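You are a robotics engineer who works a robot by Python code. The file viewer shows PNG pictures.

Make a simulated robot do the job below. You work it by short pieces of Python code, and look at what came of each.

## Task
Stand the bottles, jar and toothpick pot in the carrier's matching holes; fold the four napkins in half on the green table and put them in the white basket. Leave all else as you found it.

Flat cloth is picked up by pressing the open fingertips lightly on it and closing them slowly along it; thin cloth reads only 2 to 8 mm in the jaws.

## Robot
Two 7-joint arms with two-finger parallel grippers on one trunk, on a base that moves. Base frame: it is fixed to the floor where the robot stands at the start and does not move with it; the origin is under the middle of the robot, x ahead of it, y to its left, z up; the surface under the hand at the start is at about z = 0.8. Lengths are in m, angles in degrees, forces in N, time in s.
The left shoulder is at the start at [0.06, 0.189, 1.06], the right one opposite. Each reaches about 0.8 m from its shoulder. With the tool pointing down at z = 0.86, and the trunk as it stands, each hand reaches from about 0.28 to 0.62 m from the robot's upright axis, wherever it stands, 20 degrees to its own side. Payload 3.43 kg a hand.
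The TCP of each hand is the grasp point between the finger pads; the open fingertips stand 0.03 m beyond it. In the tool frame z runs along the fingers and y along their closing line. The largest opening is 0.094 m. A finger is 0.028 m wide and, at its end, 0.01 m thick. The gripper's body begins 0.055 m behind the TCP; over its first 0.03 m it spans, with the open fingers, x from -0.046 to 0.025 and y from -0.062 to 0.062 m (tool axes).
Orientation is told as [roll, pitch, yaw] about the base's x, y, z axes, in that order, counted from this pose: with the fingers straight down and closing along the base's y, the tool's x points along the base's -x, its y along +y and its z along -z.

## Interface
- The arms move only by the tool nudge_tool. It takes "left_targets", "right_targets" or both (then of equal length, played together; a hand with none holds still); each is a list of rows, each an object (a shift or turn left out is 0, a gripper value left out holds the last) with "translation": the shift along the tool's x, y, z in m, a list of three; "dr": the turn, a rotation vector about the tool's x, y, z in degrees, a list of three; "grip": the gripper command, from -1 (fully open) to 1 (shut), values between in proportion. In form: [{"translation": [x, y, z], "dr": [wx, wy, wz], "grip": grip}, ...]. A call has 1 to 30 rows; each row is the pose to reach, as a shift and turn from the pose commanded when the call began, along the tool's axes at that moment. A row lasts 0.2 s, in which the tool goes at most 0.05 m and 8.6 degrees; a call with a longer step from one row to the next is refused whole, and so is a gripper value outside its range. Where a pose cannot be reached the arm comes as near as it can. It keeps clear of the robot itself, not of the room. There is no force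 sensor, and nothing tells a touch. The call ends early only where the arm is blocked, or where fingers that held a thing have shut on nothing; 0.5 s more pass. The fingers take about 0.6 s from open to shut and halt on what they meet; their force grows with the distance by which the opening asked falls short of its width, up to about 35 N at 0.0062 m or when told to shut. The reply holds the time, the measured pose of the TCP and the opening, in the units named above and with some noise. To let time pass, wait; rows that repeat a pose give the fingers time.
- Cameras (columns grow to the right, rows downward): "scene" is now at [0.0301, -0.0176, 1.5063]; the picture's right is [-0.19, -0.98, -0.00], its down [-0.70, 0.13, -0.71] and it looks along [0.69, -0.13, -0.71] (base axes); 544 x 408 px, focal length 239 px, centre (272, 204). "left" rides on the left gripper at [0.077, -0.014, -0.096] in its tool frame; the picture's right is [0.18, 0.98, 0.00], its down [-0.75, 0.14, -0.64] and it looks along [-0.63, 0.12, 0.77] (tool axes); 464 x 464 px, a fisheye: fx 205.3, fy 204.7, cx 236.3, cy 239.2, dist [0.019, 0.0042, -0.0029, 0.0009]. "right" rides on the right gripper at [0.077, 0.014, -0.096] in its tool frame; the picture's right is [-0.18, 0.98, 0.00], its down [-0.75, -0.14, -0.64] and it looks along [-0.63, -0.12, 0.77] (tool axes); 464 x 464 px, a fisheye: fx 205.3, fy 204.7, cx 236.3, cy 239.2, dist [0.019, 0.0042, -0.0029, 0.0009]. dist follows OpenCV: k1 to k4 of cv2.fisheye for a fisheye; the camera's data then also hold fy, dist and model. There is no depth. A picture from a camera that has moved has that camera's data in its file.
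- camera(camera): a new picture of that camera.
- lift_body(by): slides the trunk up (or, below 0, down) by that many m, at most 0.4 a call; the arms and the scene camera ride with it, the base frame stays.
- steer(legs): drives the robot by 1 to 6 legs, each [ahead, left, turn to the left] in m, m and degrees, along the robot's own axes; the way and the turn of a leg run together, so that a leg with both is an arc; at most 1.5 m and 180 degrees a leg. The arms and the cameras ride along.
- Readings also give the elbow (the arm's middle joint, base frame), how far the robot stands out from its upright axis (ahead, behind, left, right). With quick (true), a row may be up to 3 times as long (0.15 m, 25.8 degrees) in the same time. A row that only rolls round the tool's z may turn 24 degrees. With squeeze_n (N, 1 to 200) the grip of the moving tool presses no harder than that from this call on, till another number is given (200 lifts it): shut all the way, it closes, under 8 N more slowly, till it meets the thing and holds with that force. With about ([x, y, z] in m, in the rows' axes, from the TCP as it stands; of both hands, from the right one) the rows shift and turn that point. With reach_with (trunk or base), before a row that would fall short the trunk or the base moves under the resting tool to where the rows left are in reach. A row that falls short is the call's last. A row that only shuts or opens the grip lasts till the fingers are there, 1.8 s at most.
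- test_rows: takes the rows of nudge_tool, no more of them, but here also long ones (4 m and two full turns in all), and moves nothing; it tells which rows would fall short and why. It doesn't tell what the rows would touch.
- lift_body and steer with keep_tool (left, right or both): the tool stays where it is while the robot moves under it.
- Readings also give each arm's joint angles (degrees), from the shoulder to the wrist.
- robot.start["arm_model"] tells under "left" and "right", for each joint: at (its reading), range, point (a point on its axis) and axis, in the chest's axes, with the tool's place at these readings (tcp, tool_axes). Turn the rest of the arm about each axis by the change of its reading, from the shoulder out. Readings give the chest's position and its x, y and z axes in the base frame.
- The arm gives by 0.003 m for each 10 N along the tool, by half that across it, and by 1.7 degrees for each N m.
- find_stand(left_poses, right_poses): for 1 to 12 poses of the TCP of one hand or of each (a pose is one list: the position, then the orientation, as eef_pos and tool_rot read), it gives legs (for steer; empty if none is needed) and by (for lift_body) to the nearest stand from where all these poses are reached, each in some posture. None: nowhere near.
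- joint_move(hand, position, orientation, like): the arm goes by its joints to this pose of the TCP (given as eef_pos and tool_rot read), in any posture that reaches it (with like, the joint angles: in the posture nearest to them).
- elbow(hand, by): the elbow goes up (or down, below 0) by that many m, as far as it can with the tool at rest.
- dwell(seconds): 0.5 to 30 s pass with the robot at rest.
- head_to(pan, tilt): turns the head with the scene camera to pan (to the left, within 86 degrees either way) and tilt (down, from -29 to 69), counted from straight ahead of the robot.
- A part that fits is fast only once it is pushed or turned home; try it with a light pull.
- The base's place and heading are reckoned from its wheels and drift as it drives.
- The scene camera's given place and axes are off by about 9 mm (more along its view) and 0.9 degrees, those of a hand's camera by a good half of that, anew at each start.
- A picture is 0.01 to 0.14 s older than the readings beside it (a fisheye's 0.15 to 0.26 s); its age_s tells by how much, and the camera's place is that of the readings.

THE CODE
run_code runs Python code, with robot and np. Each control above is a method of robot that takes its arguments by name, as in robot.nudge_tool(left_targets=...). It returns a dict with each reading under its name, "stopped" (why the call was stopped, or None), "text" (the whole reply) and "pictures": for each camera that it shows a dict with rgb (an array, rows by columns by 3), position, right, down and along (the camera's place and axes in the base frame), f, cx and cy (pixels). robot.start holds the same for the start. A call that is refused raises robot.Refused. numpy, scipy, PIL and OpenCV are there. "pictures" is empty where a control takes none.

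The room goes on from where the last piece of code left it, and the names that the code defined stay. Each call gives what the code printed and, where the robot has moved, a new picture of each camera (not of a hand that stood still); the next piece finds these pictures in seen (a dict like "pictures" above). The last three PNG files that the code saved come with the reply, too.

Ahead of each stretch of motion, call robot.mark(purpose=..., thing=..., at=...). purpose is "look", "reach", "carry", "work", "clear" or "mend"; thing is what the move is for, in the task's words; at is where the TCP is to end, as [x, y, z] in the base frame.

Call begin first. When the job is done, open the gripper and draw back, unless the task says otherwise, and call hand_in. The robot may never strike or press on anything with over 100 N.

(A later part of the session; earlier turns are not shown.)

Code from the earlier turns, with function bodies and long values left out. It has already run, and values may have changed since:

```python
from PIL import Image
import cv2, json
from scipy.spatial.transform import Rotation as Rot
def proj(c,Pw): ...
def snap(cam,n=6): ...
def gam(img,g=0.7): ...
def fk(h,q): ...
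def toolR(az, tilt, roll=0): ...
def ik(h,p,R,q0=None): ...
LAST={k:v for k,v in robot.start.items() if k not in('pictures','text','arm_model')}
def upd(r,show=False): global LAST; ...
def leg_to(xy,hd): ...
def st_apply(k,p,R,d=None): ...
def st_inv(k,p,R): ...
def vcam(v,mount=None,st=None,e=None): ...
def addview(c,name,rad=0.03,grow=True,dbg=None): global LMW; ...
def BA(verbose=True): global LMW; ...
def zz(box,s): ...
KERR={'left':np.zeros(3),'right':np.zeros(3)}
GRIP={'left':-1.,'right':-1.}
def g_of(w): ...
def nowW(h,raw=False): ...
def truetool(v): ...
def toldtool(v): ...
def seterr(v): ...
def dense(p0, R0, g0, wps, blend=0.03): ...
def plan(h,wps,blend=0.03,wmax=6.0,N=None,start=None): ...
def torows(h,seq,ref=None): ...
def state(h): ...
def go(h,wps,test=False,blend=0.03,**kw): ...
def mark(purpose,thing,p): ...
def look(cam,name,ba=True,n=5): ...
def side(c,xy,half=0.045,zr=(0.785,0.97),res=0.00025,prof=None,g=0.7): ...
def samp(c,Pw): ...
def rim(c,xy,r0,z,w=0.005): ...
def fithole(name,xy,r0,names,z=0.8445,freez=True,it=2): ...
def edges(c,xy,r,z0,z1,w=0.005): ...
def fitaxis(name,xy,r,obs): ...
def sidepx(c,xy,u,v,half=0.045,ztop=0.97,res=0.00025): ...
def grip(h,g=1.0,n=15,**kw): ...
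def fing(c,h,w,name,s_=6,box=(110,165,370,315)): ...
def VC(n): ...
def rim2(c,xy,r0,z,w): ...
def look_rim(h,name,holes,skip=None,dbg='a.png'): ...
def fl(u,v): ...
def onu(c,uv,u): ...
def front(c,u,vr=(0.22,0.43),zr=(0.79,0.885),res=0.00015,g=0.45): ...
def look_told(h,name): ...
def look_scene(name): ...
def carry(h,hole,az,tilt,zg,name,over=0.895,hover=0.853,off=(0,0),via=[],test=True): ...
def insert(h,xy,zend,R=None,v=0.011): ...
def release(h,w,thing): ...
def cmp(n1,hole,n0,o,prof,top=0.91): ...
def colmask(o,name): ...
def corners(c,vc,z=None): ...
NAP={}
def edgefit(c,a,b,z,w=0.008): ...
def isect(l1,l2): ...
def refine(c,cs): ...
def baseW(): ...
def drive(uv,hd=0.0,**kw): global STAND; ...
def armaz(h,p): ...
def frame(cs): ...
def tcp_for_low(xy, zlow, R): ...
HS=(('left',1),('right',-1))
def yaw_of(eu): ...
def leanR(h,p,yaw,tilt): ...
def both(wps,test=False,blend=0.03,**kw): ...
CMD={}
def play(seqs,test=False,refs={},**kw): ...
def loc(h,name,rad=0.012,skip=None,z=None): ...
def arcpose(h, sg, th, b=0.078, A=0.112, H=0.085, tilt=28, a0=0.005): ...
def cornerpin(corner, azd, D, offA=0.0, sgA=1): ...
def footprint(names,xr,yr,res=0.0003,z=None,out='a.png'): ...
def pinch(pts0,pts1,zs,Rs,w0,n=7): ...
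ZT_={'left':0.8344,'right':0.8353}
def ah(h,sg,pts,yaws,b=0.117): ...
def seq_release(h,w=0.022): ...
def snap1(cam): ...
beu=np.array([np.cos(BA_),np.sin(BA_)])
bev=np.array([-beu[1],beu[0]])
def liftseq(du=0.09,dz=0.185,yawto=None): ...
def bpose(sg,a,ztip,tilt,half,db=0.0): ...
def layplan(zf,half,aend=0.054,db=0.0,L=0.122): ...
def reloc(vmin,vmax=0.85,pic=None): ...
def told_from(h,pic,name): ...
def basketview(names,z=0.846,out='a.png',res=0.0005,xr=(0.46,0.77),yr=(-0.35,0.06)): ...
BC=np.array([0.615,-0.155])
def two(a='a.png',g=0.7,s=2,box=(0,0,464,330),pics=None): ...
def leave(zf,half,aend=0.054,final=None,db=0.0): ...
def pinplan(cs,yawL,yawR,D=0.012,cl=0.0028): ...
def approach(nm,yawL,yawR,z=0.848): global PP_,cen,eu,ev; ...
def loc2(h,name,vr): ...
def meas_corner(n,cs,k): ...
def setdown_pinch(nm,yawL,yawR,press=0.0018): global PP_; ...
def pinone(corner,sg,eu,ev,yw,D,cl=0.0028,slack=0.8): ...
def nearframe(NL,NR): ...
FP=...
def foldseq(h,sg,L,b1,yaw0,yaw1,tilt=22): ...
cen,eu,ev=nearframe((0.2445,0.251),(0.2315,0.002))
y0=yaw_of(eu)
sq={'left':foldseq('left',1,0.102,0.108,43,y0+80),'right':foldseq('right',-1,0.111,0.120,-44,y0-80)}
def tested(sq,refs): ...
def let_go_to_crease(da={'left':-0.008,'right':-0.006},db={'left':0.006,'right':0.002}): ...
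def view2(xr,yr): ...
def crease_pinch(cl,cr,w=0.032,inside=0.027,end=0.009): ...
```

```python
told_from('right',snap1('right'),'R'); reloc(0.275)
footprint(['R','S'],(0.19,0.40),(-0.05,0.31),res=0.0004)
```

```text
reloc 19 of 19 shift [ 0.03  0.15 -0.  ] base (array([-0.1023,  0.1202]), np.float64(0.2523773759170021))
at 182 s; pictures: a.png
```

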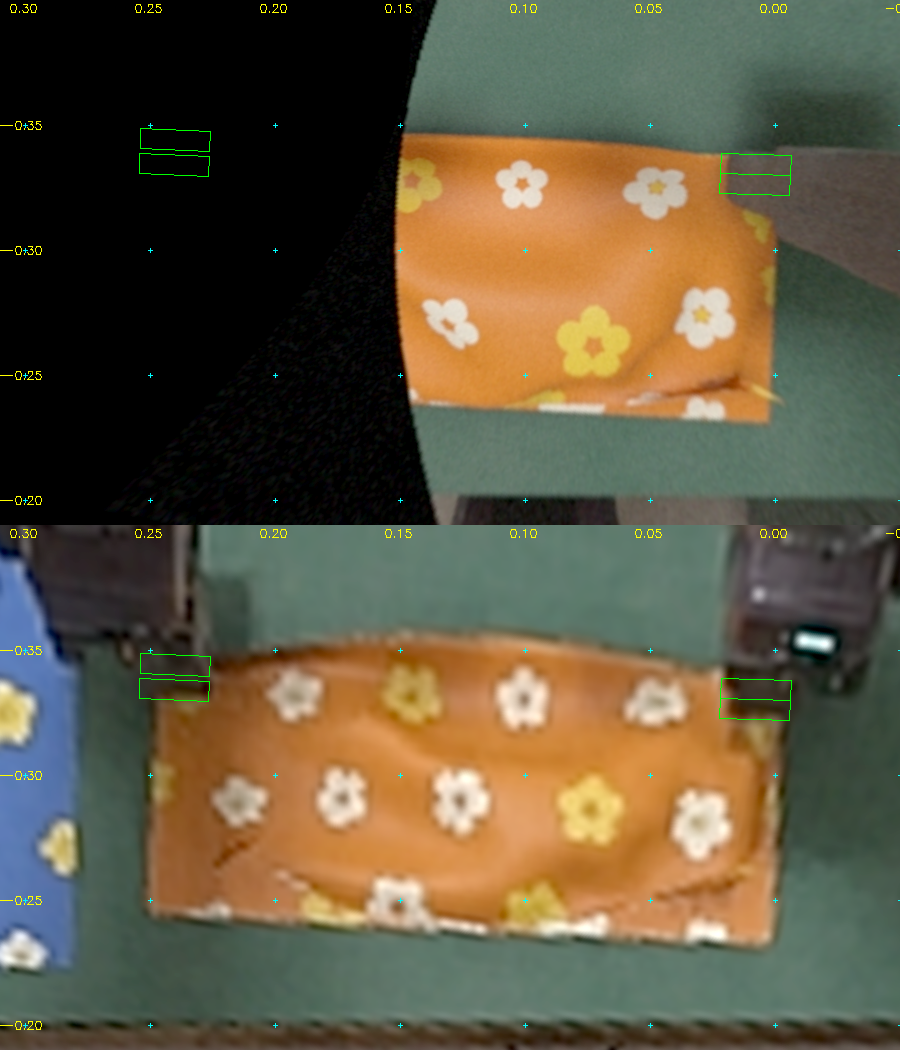

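```python
ev_=np.array([0.035,1]);ev_/=np.linalg.norm(ev_); eu_=np.array([ev_[1],-ev_[0]])
q=pinone(np.array([0.338,-0.001]),-1,eu_,ev_,48,0.019); print(q)
p,R0=CMD['right']
s=[(p+[0,0,0.007],R0,1.0)]; s+=plan('right',[dict(p=np.r_[q['p0'],0.853],R=toolR(q['yaw'],0),g=g_of(q['w']),v=0.012)],N=6,wmax=8,start=s[-1]) if False else []
y0_=-92.1
for k in range(1,5): s.append((np.r_[p[:2]+(q['p0']-p[:2])*k/4,0.853 if k>1 else 0.850],toolR(y0_+(q['yaw']-y0_)*0,0),g_of(q['w']*min(1,k/3))))
s=[(p+[0,0,0.008],R0,1.0)]+[(np.r_[p[:2]+(q['p0']-p[:2])*k/6,min(0.852,0.842+0.004*k)],toolR(y0_+(q['yaw']-y0_)*k/6,0),g_of(q['w']*min(1,max(0,k-1)/4))) for k in range(1,7)]
mark('mend','folded orange napkin',np.r_[q['p0'],0.835])
r=play({'right':s},refs=dict(CMD))
told_from('right',snap1('right'),'R'); footprint(['R'],(0.25,0.40),(-0.06,0.15),res=0.00025)
```

```text
{'p0': array([0.3331, 0.0014]), 'p1': array([0.3335, 0.0138]), 'w': np.float64(0.04616162060593238), 'yaw': np.float64(-50.0045340321059)}
right W [0.3328 0.0026 0.852 ] tilt 0.2 az -65.0 w 0.0465 q [-10.7, 30.6, 19.3, 102.8, -0.3, 27.2, 60.8] zc 1.0699
right off cmd mm [-0.3  1.1 -0. ]
at 183 s; pictures: scene, right, a.png
```

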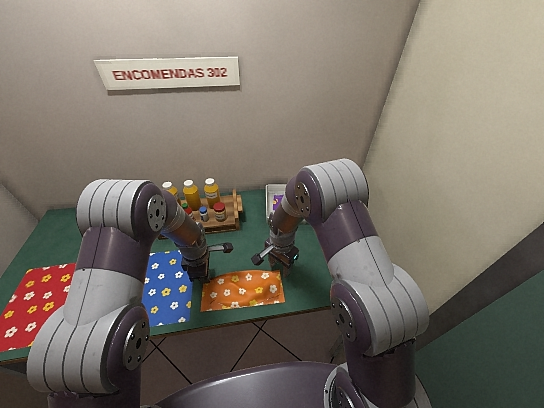

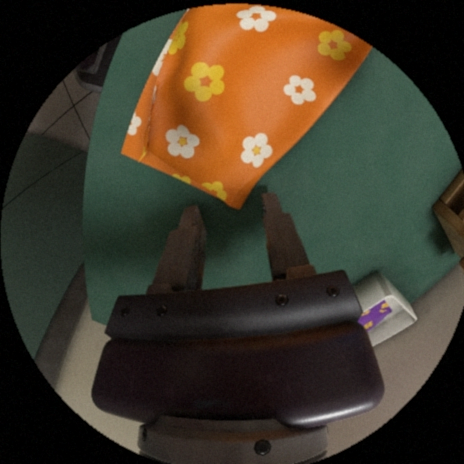

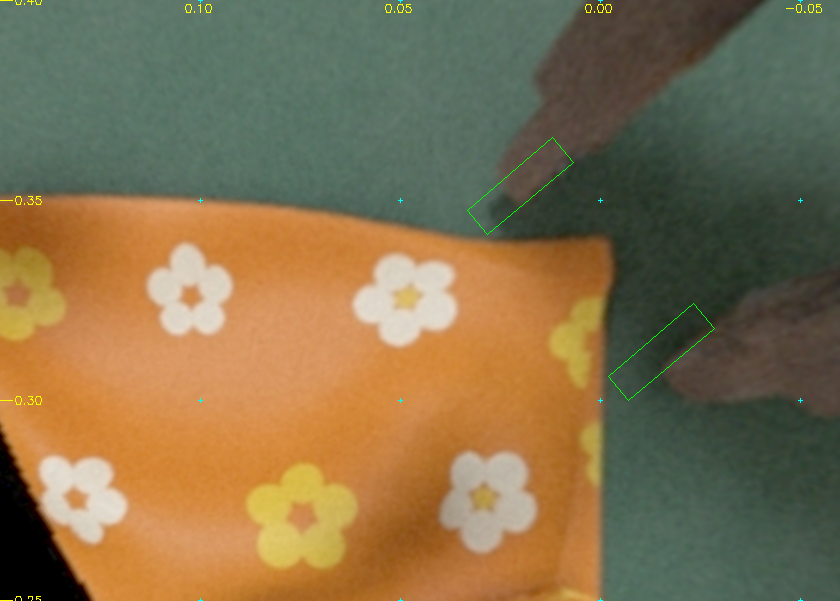

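```python
print(nowW('left'), nowW('right'))
print(q, ZT_, CMD.keys())
for h in ('left','right'):
    print(h, CMD[h], GRIP[h])
```

```text
(array([0.3393, 0.2402, 0.8344]), array([[-0.0403, -0.9992,  0.0007],
       [-0.9992,  0.0403, -0.0016],
       [ 0.0016, -0.0007, -1.    ]])) (array([0.3328, 0.0026, 0.852 ]), array([[-0.6468,  0.7627,  0.0015],
       [ 0.7627,  0.6468, -0.0033],
       [-0.0035, -0.0009, -1.    ]]))
{'p0': array([0.3331, 0.0014]), 'p1': array([0.3335, 0.0138]), 'w': np.float64(0.04616162060593238), 'yaw': np.float64(-50.0045340321059)} {'left': 0.8344, 'right': 0.8353} dict_keys(['left', 'right'])
left (array([0.3396, 0.2403, 0.8331]), array([[-0.0372, -0.9993,  0.    ],
       [-0.9993,  0.0372,  0.    ],
       [ 0.    ,  0.    , -1.    ]])) 1.0
right (array([0.3331, 0.0014, 0.852 ]), array([[-0.6427,  0.7661,  0.    ],
       [ 0.7661,  0.6427,  0.    ],
       [ 0.    ,  0.    , -1.    ]])) 0.01783785944824723
at 183 s; pictures: none, as the robot has not moved
```

```python
view2((0.2,0.42),(-0.06,0.30))
```

```text
at 183 s; pictures: a.png, b.png
```

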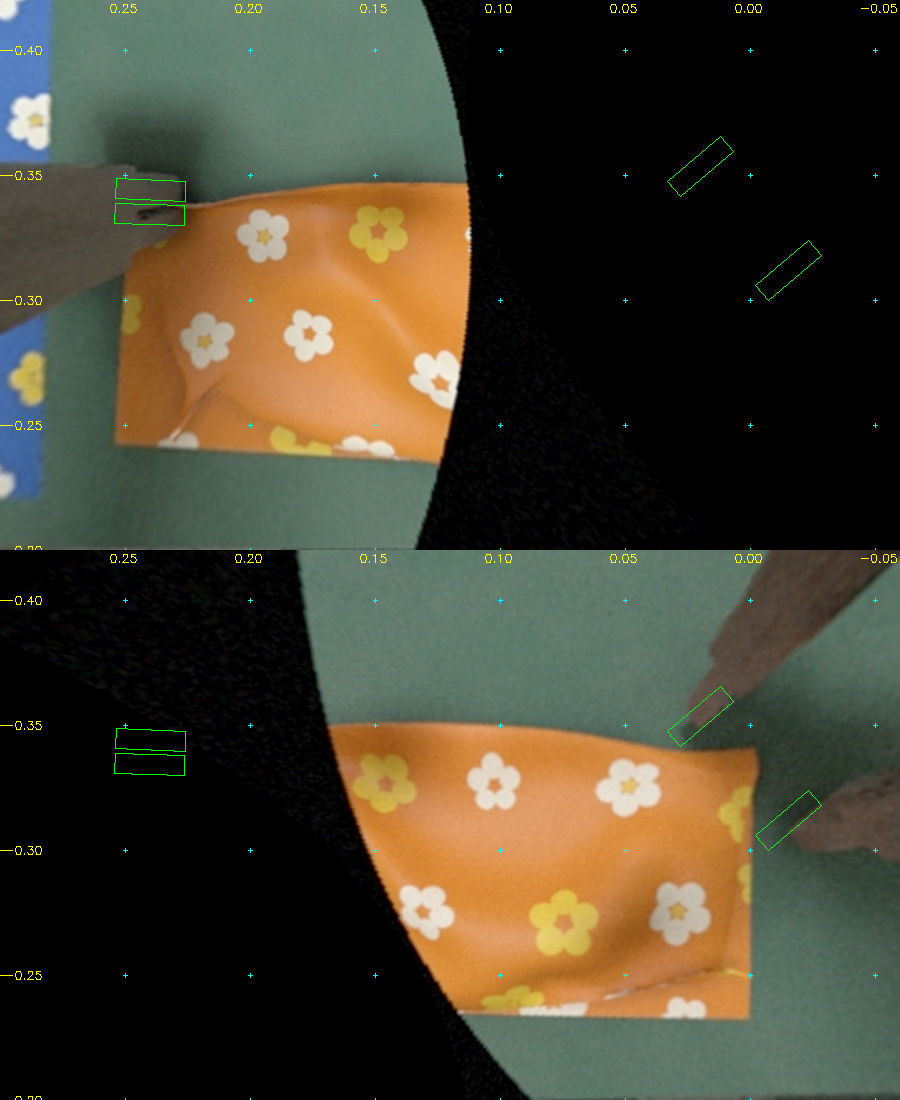

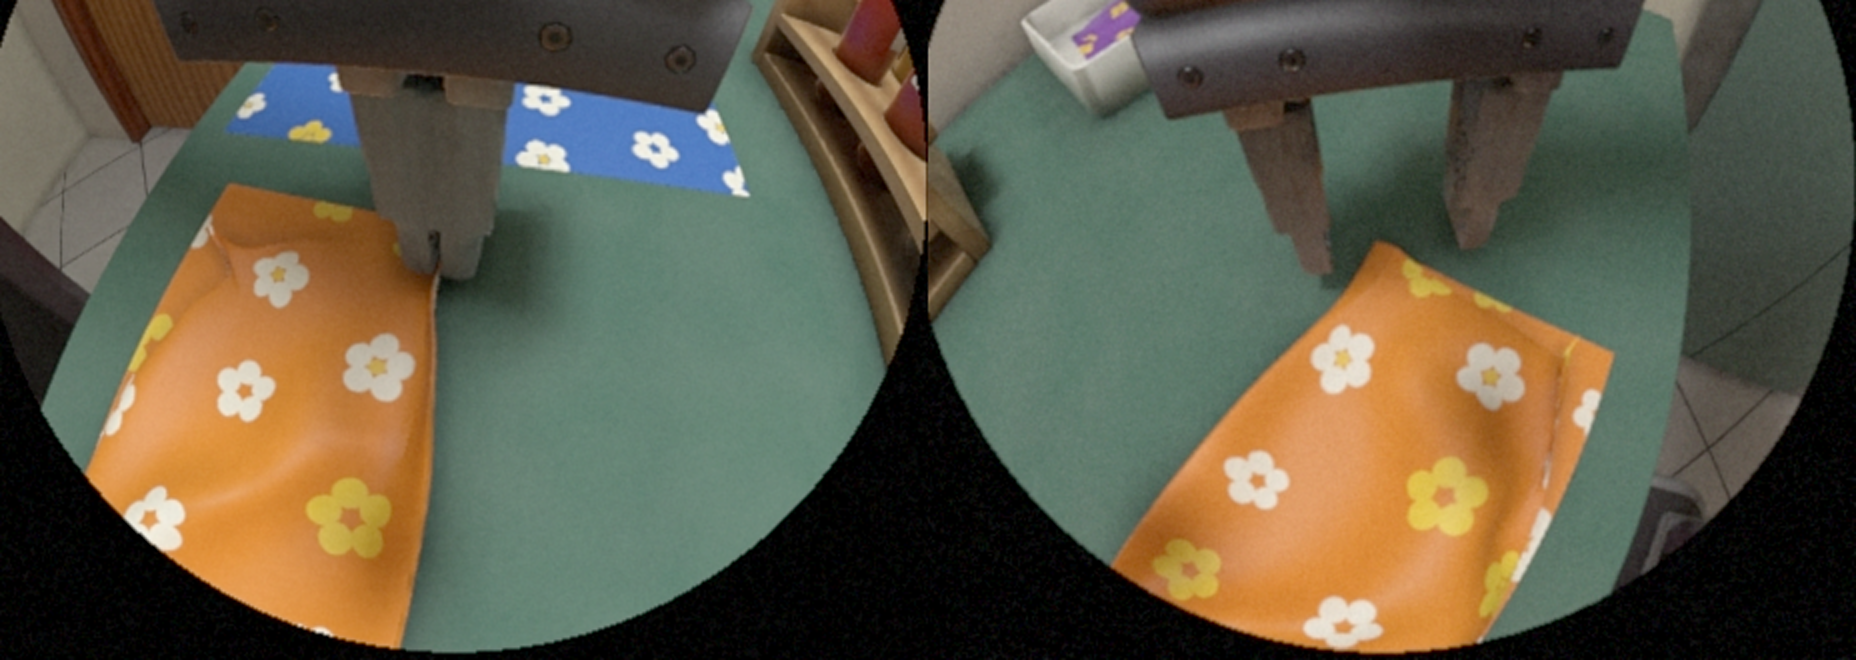

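```python
h='right'; R=CMD[h][1]; off=np.array([0.001,-0.0008]); p0=q['p0']+off; p1=q['p1']+off; w=0.0475; z=ZT_[h]-0.0018
mark('reach','orange napkin',np.r_[p1,z])
s=[(np.r_[p0,a],R,g_of(w)) for a in (0.843,0.837,z+0.001,z)]
n=7
s+=[(np.r_[p0+(p1-p0)*k/n,z],R,g_of(w*(1-k/n))) for k in range(1,n+1)]; s.append(s[-1])
r=play({'right':s},refs=dict(CMD),squeeze_n=200)
view2((0.2,0.42),(-0.06,0.30))
print(LAST['left_width'],LAST['right_width'])
```

```text
right W [0.3347 0.0134 0.8341] tilt 0.4 az -90.4 w 0.0018 q [-12.4, 33.5, 20.0, 100.9, -0.8, 25.7, 63.3] zc 1.0699
right off cmd mm [0.2 0.5 0.6]
0.0018 0.0018
at 186 s; pictures: scene, right, a.png, b.png
```

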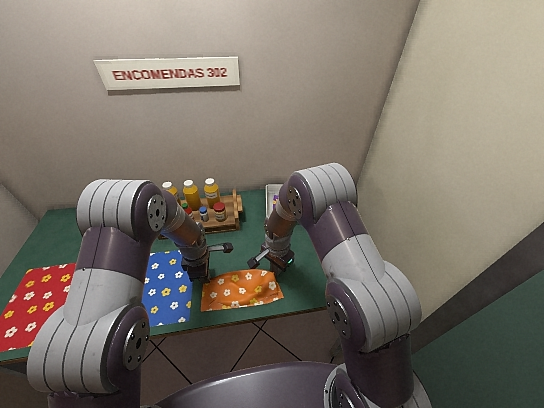

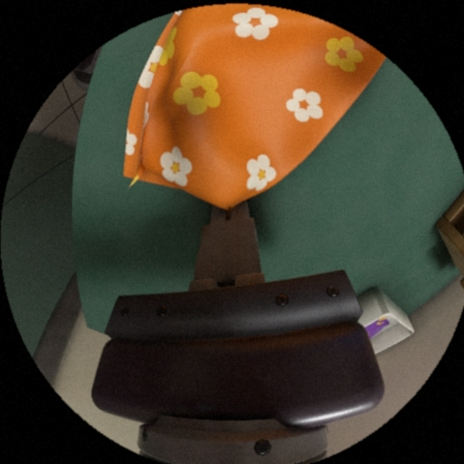

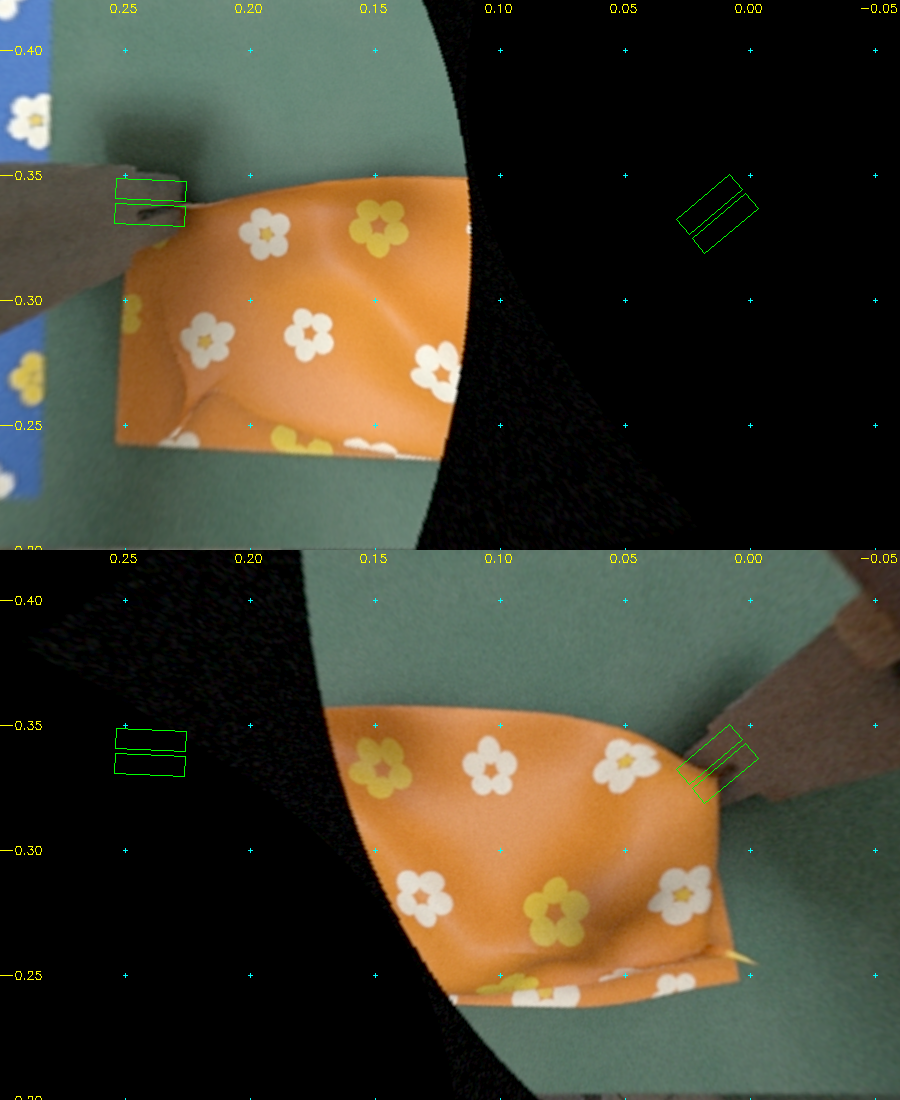

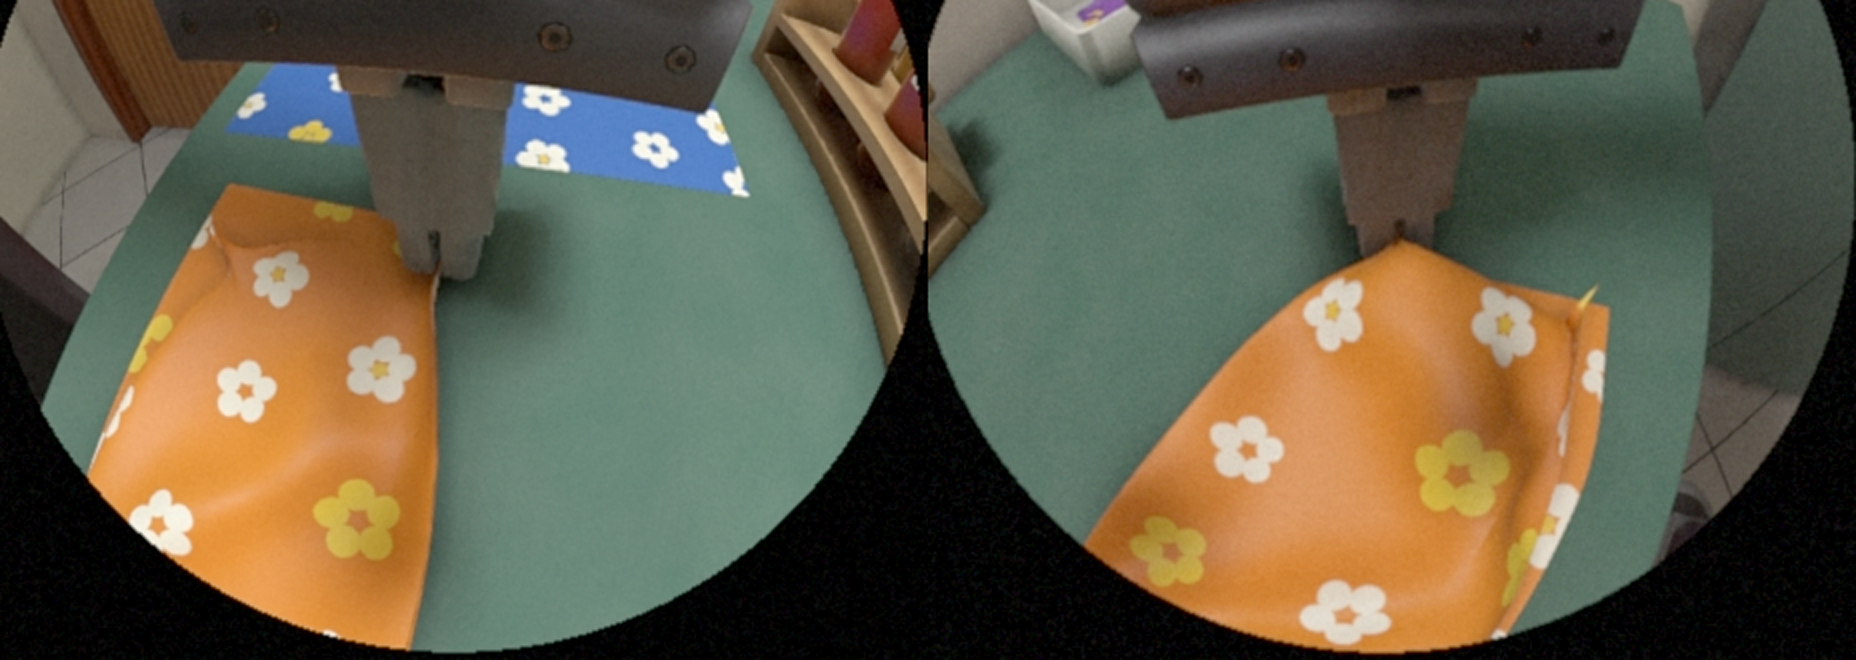

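```python
from scipy.spatial.transform import Slerp
YW={1:90.0,-1:-55.0}
def bpose(sg,a,ztip,tilt,half,db=0.0):
    R=Rot.from_rotvec(np.radians(tilt)*np.r_[-bev,0]).as_matrix()@toolR(-7.7+YW[sg],0)
    return np.r_[BC+a*beu+(sg*half+db)*bev,ztip]-R[:,2]*0.03,R
BST=np.array([-0.012,-0.09])
def liftseq2(half,a=-0.118,ztip=0.978,tilt=13,ts=(0.025,0.09,0.2,0.34,0.5,0.66,0.8,0.91,0.975,1.0)):
    b,_=baseW(); sq={}
    for h,sg in HS:
        p1,R1=bpose(sg,a,ztip,tilt,half); p1=p1+np.r_[b-BST,0]; p0,R0=CMD[h]
        sl=Slerp([0,1],Rot.from_matrix([R0,R1])); s=[]
        for t in ts:
            f=t**1.6; p=np.r_[p0[:2]+(p1-p0)[:2]*f,p0[2]+(p1-p0)[2]*t]; s.append((p,sl(t**1.3).as_matrix(),1.0))
        sq[h]=s
    return sq
half=np.linalg.norm(CMD['left'][0][:2]-CMD['right'][0][:2])/2; print(half)
half=0.114
sq=liftseq2(half); print(sq['left'][-1][0],sq['right'][-1][0])
if tested(sq,CMD):
    mark('carry','orange napkin',bpose(1,0.05,0.825,28,half)[0])
    r=play(sq,refs=dict(CMD))
    print(LAST['left_width'],LAST['right_width'])
```

```text
0.11371921056112495
[0.4163 0.1849 1.0072] [ 0.3858 -0.041   1.0072]
every row is in reach
left W [0.4171 0.1841 1.0073] tilt 12.6 az -6.8 w 0.0018 q [-16.7, 29.3, 0.3, 93.9, -3.1, 44.1, 100.6] zc 1.0701
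right W [ 0.3863 -0.04    1.0078] tilt 13.0 az -8.7 w 0.0018 q [-5.2, 16.5, 10.5, 101.1, -4.9, 39.3, 71.2] zc 1.0701
left off cmd mm [ 0.8 -0.8  0.1]
right off cmd mm [0.5 1.  0.5]
0.0018 0.0018
at 188 s; pictures: scene, right, left
```

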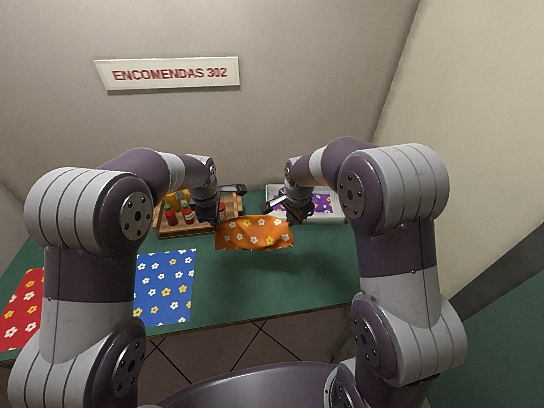

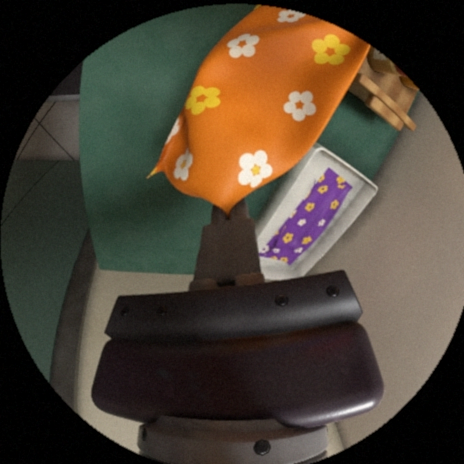

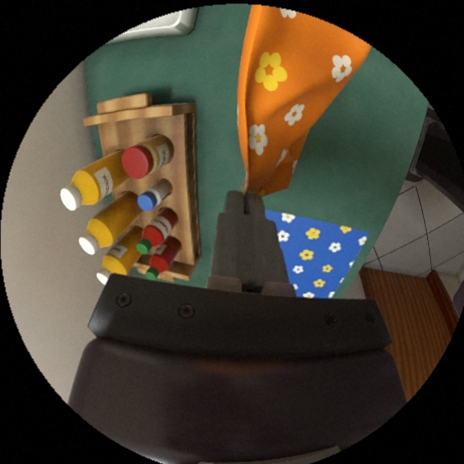

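```python
r=drive(BST)
print(r['stopped'])
v=reloc(0.275)
for h,_ in HS: state(h)
pics={h:snap1(h) for h,_ in HS}; told_from('left',pics['left'],'L'); told_from('right',pics['right'],'R')
basketview(['S','L','R']); two('b.png',pics=pics)
```

```text
leg [ 0.089 -0.211  0.   ] base (array([-0.0084, -0.0927]), np.float64(0.2523773759170021)) [0.56, 0.26, 0.27, 0.26]
None
too few flowers 1
left W [ 0.5078 -0.0276  1.0071] tilt 12.9 az -6.3 w 0.0018 q [-16.7, 29.0, 0.5, 94.3, -3.2, 43.4, 100.7] zc 1.0698
right W [ 0.4775 -0.2514  1.0071] tilt 13.0 az -8.4 w 0.0018 q [-5.2, 16.5, 10.5, 101.1, -4.9, 39.3, 71.1] zc 1.0698
at 190 s; pictures: scene, right, left, b.png
```

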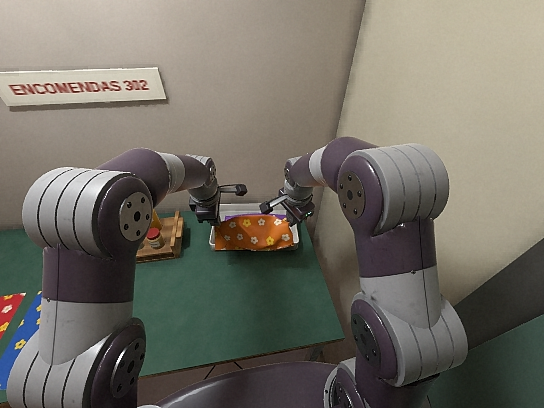

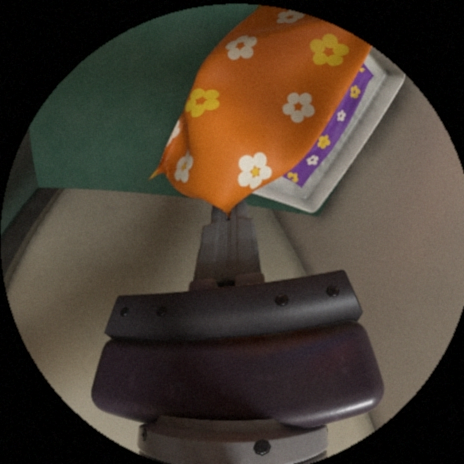

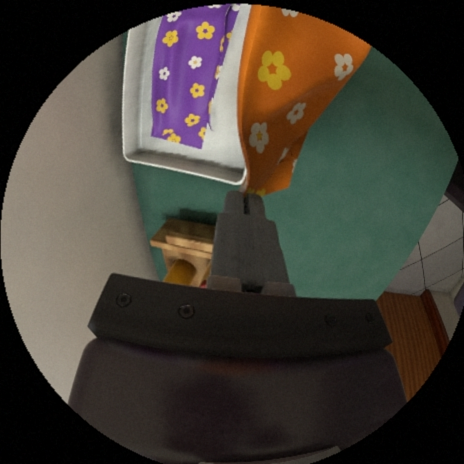

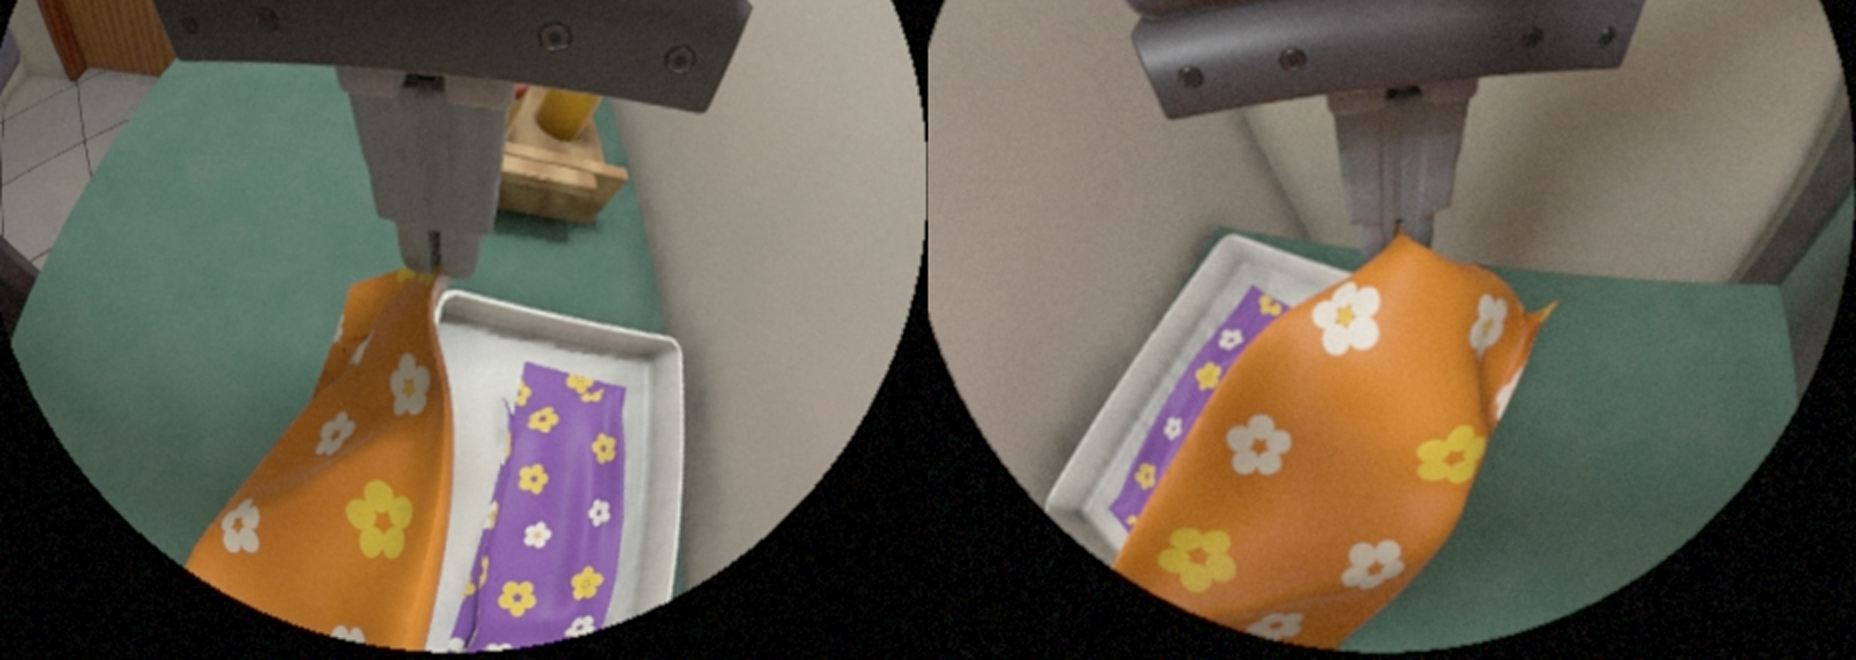

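View a.png

```text
The path a.png is not an absolute path, it should start with `/`. Maybe you meant /a.png?
```

```python
basketview(['S','L','R'],out='c.png',res=0.0007)
```

```text
at 190 s; pictures: c.png
```

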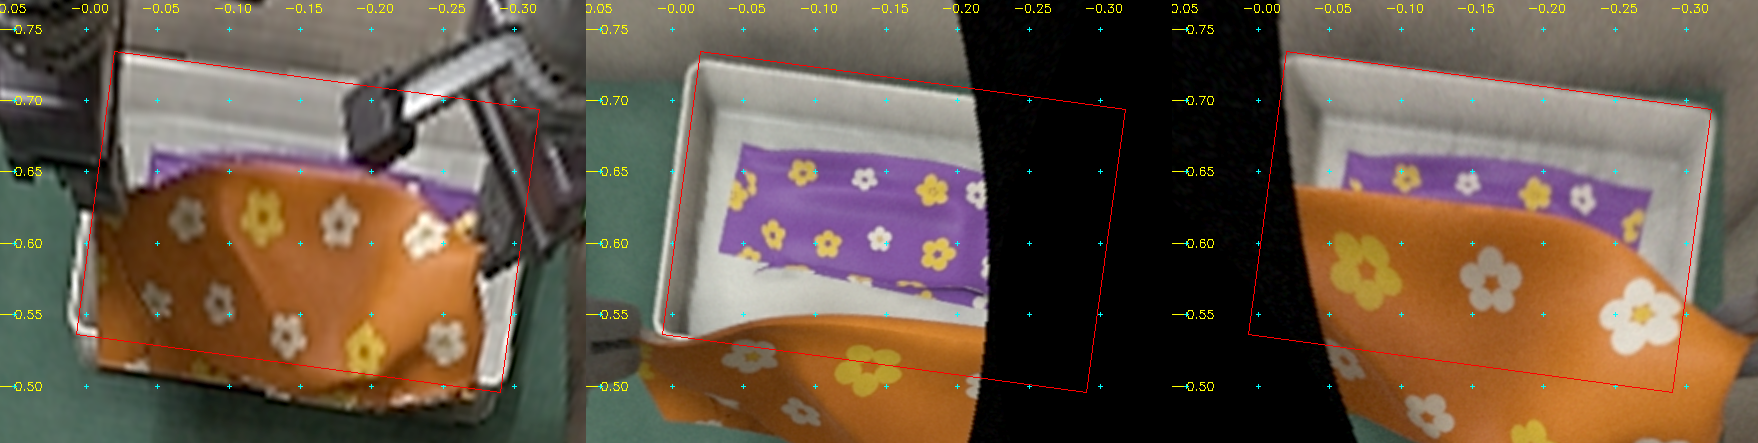

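```python
def layplan(zf,half,aend=0.05,a0=-0.060,db=0.0,L=0.118):
    pts=[(a0-0.006,0.980,18,0.025,0.018),(a0,zf+L,21,0.022,0.012),(aend-0.024,zf+0.026,27,0.024,0.012),(aend,zf+0.014,28,0.012,0)]
    return {h:[dict(zip(('p','R'),bpose(sg,a,z,t,half,db)),v=v,b=b) for a,z,t,v,b in pts] for h,sg in HS}
zf=0.811; half=0.114; aend=0.048
wps=layplan(zf,half,aend)
n=max(len(plan(h,wps[h])) for h in wps); sq={h:plan(h,wps[h],N=n) for h in wps}
print(n)
if tested(sq,{}):
    r=play(sq)
    pics={h:snap1(h) for h,_ in HS}; told_from('left',pics['left'],'L'); told_from('right',pics['right'],'R')
    two('b.png',pics=pics); print(LAST['left_width'],LAST['right_width'])
```

```text
13
every row is in reach
left W [ 0.6637 -0.0461  0.8519] tilt 27.9 az -8.2 w 0.0018 q [-14.6, 63.5, 1.7, 63.1, -7.1, 23.8, 102.2] zc 1.0698
right W [ 0.6326 -0.2721  0.8519] tilt 28.0 az -8.4 w 0.0018 q [-2.3, 49.3, 15.1, 73.2, -19.0, 15.7, 82.3] zc 1.0698
left off cmd mm [-0.2  0.5  0.5]
right off cmd mm [-0.7  0.4  0.4]
0.0018 0.0018
at 194 s; pictures: scene, right, left, b.png
```

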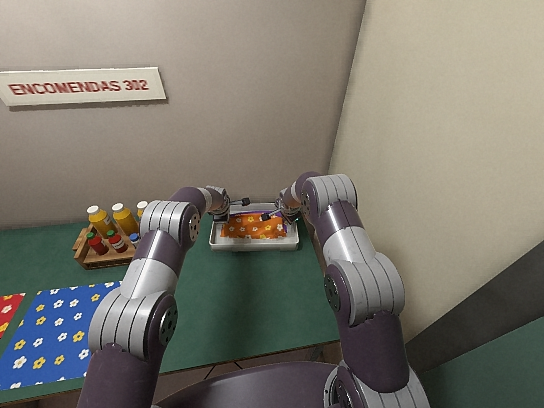

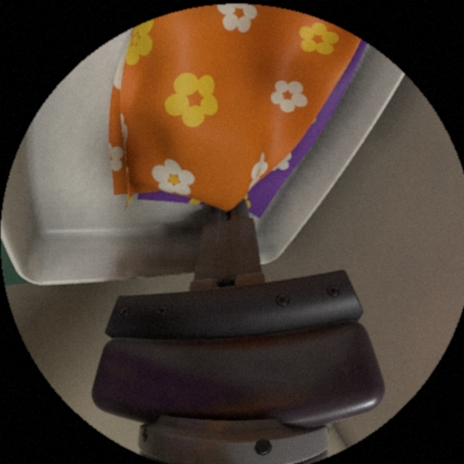

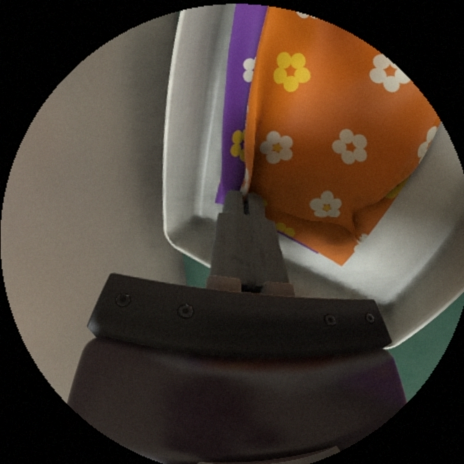

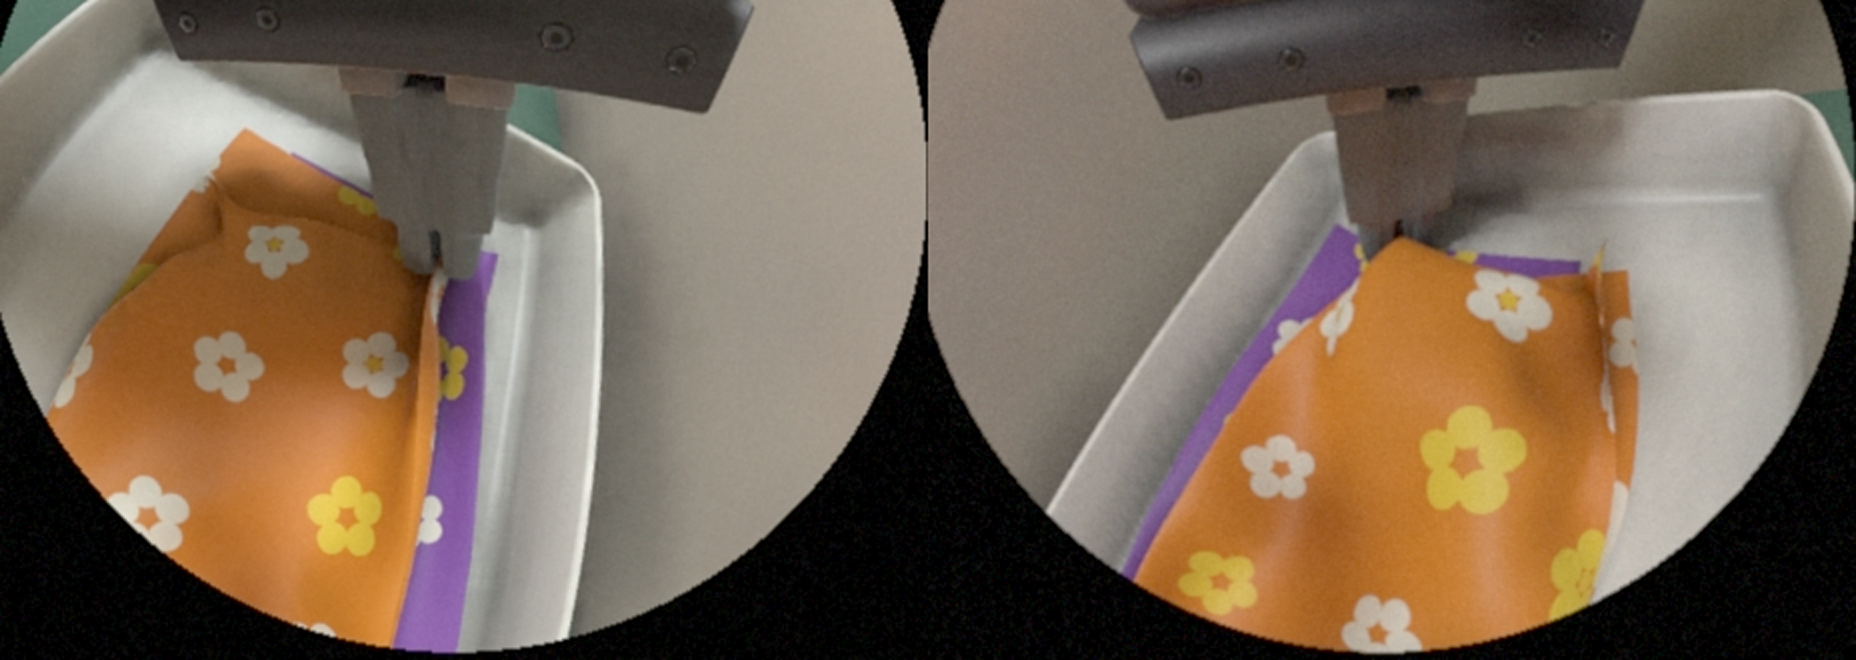

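```python
b,_=baseW()
fin={h:np.r_[b[0]+0.49,b[1]+sg*0.122,0.93] for h,sg in HS}
sq=leave(zf,half,aend,final=fin)
if tested(sq,CMD):
    mark('clear','orange napkin',fin['left'])
    r=play(sq,refs=dict(CMD))
    pics={h:snap1(h) for h,_ in HS}; told_from('left',pics['left'],'L'); told_from('right',pics['right'],'R')
    c=snap1('scene'); v=reloc(0.275,pic=c)
    basketview(['S'],z=0.812,out='c.png',res=0.0005)
```

```text
every row is in reach
left W [0.4812 0.0307 0.9297] tilt 0.2 az -126.7 w 0.0423 q [-9.3, 34.0, 6.6, 93.4, 0.3, 46.0, 53.8] zc 1.07
right W [ 0.4809 -0.2139  0.9303] tilt 0.3 az -56.8 w 0.0447 q [-8.6, 30.6, 12.6, 90.5, -0.4, 46.1, 54.1] zc 1.07
left off cmd mm [-0.3  1.5 -0.3]
right off cmd mm [-0.6  0.9  0.3]
too few flowers 2
at 201 s; pictures: scene, right, left, c.png
```

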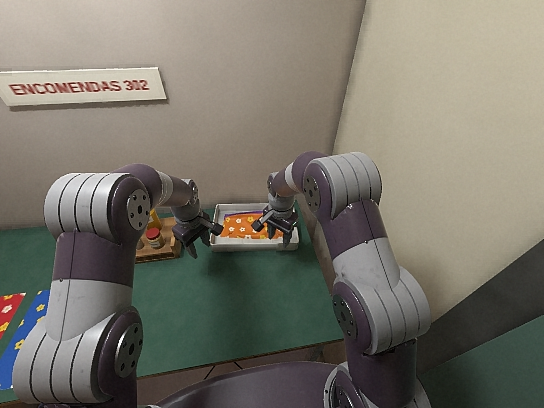

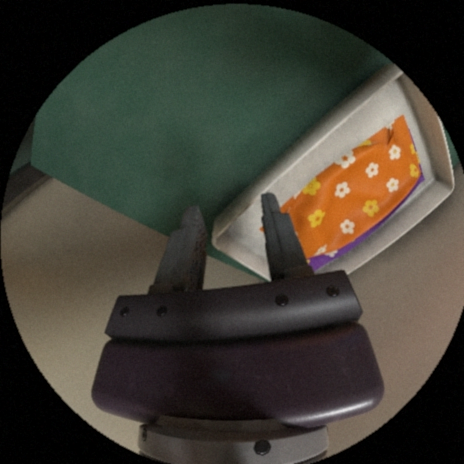

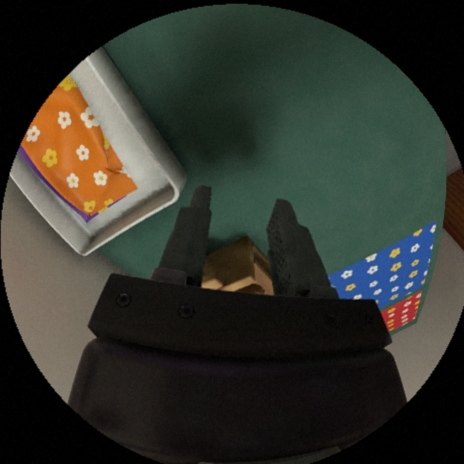

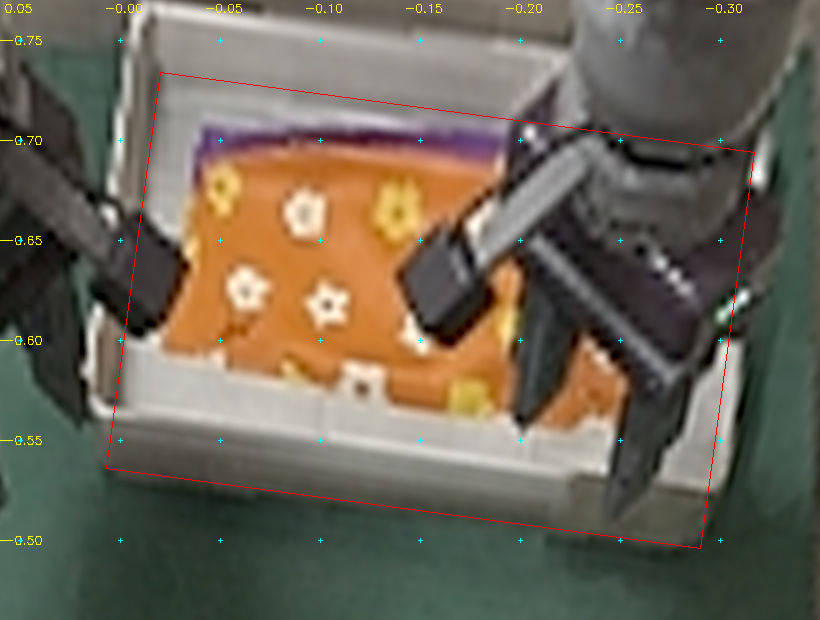

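```python
mark('reach','blue napkin',np.r_[NAP['blue']['FL'],0.835])
r=drive((-0.10,0.403)); print(r['stopped'])
v=reloc(0.275)
for h,_ in HS: state(h)
pics={h:snap1(h) for h,_ in HS}
footprint(['S'],(0.19,0.56),(0.24,0.86),res=0.0006,out='c.png')
```

```text
leg [-0.089  0.496  0.   ] base (array([-0.0969,  0.4057]), np.float64(0.3523773759170023)) [0.55, 0.26, 0.26, 0.26]
None
reloc 29 of 29 shift [-3.01 -1.59  0.04] base (array([-0.0999,  0.4041]), np.float64(0.3926503879215851))
left W [0.3884 0.5272 0.9298] tilt 0.2 az -97.7 w 0.0423 q [-9.4, 34.0, 6.7, 93.4, 0.3, 46.0, 53.8] zc 1.07
right W [0.3888 0.283  0.9305] tilt 0.3 az -56.7 w 0.0447 q [-8.6, 30.6, 12.6, 90.5, -0.4, 46.1, 54.1] zc 1.07
at 205 s; pictures: scene, right, left, c.png
```

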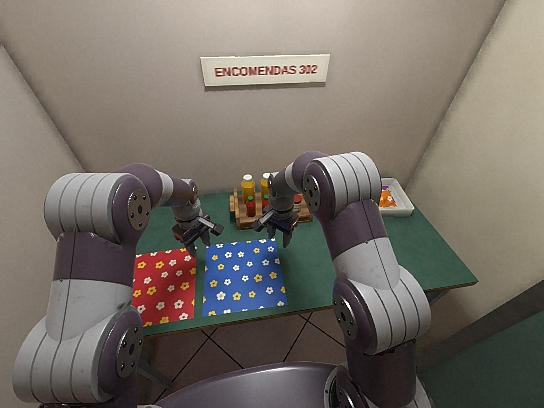

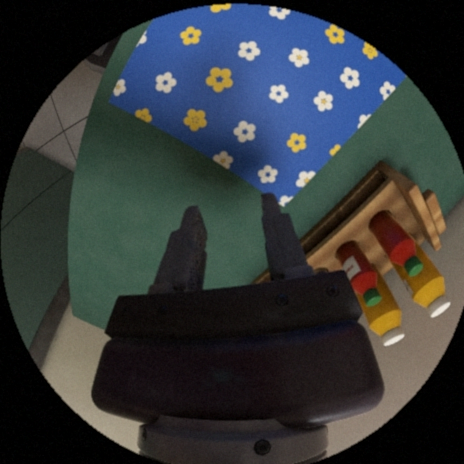

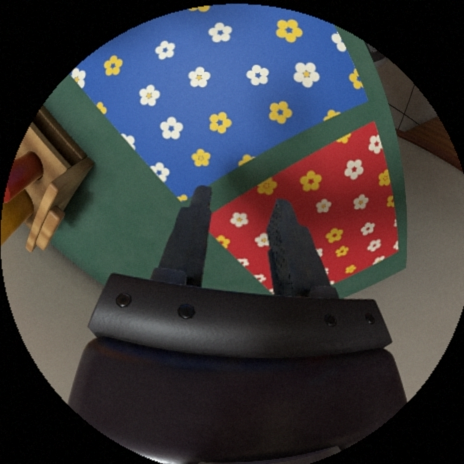

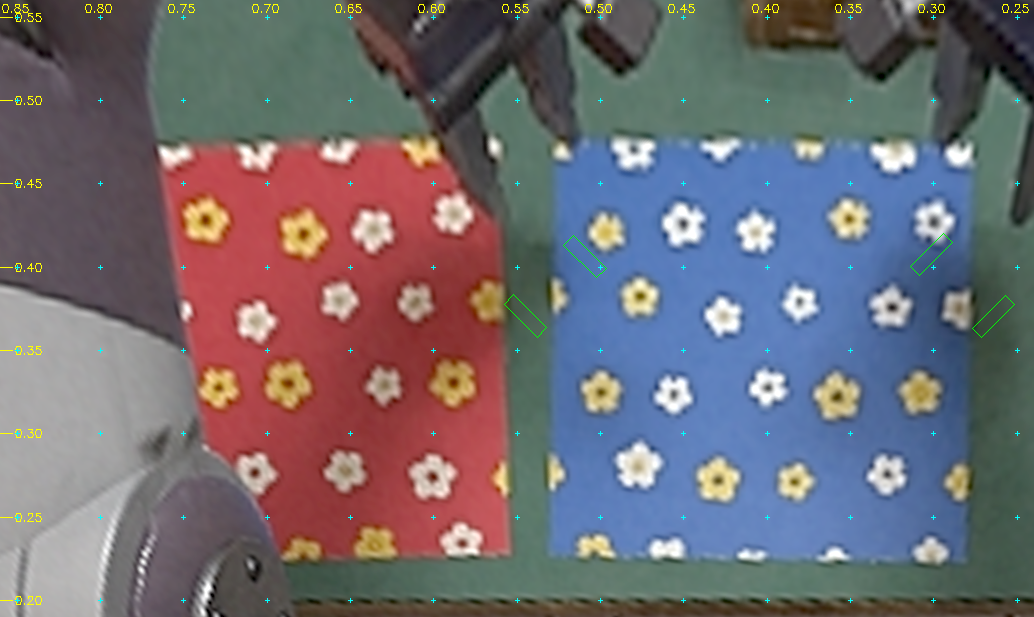

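```python
names=[k for k,v_ in globals().items() if not k.startswith('_') and isinstance(v_,(dict,list)) and k.isupper()]
print(names)
for k in ('HOLE','HOLES','HO','H','ITEM','ITEMS','OBJ','CAR'):
    if k in globals(): print(k,str(globals()[k])[:1500])
print(KERR)
vL=loc2('left','L',(0.275,0.85)); vR=loc2('right','R',(0.275,0.85))
print(KERR)
```

```text
['P', 'S0', 'L0', 'F', 'RD_', 'TIPUV', 'CT', 'MOUNT', 'AM', 'LAST', 'G', 'V', 'CAMS', 'S1', 'L1', 'R1', 'KERR', 'RERR', 'GRIP', 'HOLE', 'OBJ', 'PY', 'PJ', 'HD', 'EXTRA', 'PR', 'PP', 'P_', 'NAP', 'N0', 'SH', 'PIN', 'CMD', 'P1', 'RP', 'WO', 'ZT_', 'YW', 'PP_']
HOLE {'F1': (0.5694, 0.3539), 'F2': (0.5695, 0.2944), 'F3': (0.5695, 0.2399), 'F4': (0.5697, 0.1802), 'B1': (0.6439, 0.354), 'B2': (0.6439, 0.2795), 'B3': (0.644, 0.2051)}
OBJ {'Y1': array([0.5108, 0.5382]), 'Y2': array([0.5909, 0.5613]), 'Y3': array([0.692 , 0.6428]), 'jar': array([0.6853, 0.4975]), 'red1': array([0.618, 0.062]), 'pot': array([0.7158, 0.0554]), 'red2': array([ 0.379 , -0.3108])}
{'left': array([-0.0014,  0.0018, -0.0006]), 'right': array([-0.0016, -0.0009, -0.    ])}
L 22 of 22 err mm [ 0.3 -0.9 -0.1]
R 12 of 12 err mm [-0.2 -1.  -0.3]
{'left': array([ 0.0003, -0.0009, -0.0006]), 'right': array([-0.0002, -0.001 , -0.    ])}
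at 205 s; pictures: none, as the robot has not moved
```

```python
c=snap('scene',6)[0]; v=reloc(0.275,pic=c); cs=VC('S')
K=10
x0,x1,y0,y1=160,330,165,260
im=cv2.resize(gam(c['rgb'][y0:y1,x0:x1].copy(),0.6),None,fx=K,fy=K,interpolation=cv2.INTER_CUBIC)
im0=im.copy()
for h,sg in HS:
    p,R=nowW(h)
    for z,col in ((-0.055,(0,255,0)),(-0.085,(255,255,0))):
        Q=np.array([[-0.046,-0.062,z],[-0.046,0.062,z],[0.025,0.062,z],[0.025,-0.062,z]])@R.T+p
        uv=(proj(cs,Q)-[x0,y0]+0.5)*K
        cv2.polylines(im,[uv.round().astype(np.int32)],True,col,1)
Image.fromarray(im).save('a.png')
```

```text
reloc 30 of 30 shift [ 0.06 -0.06  0.01] base (array([-0.0998,  0.4041]), np.float64(0.39968359662839303))
at 205 s; pictures: a.png
```

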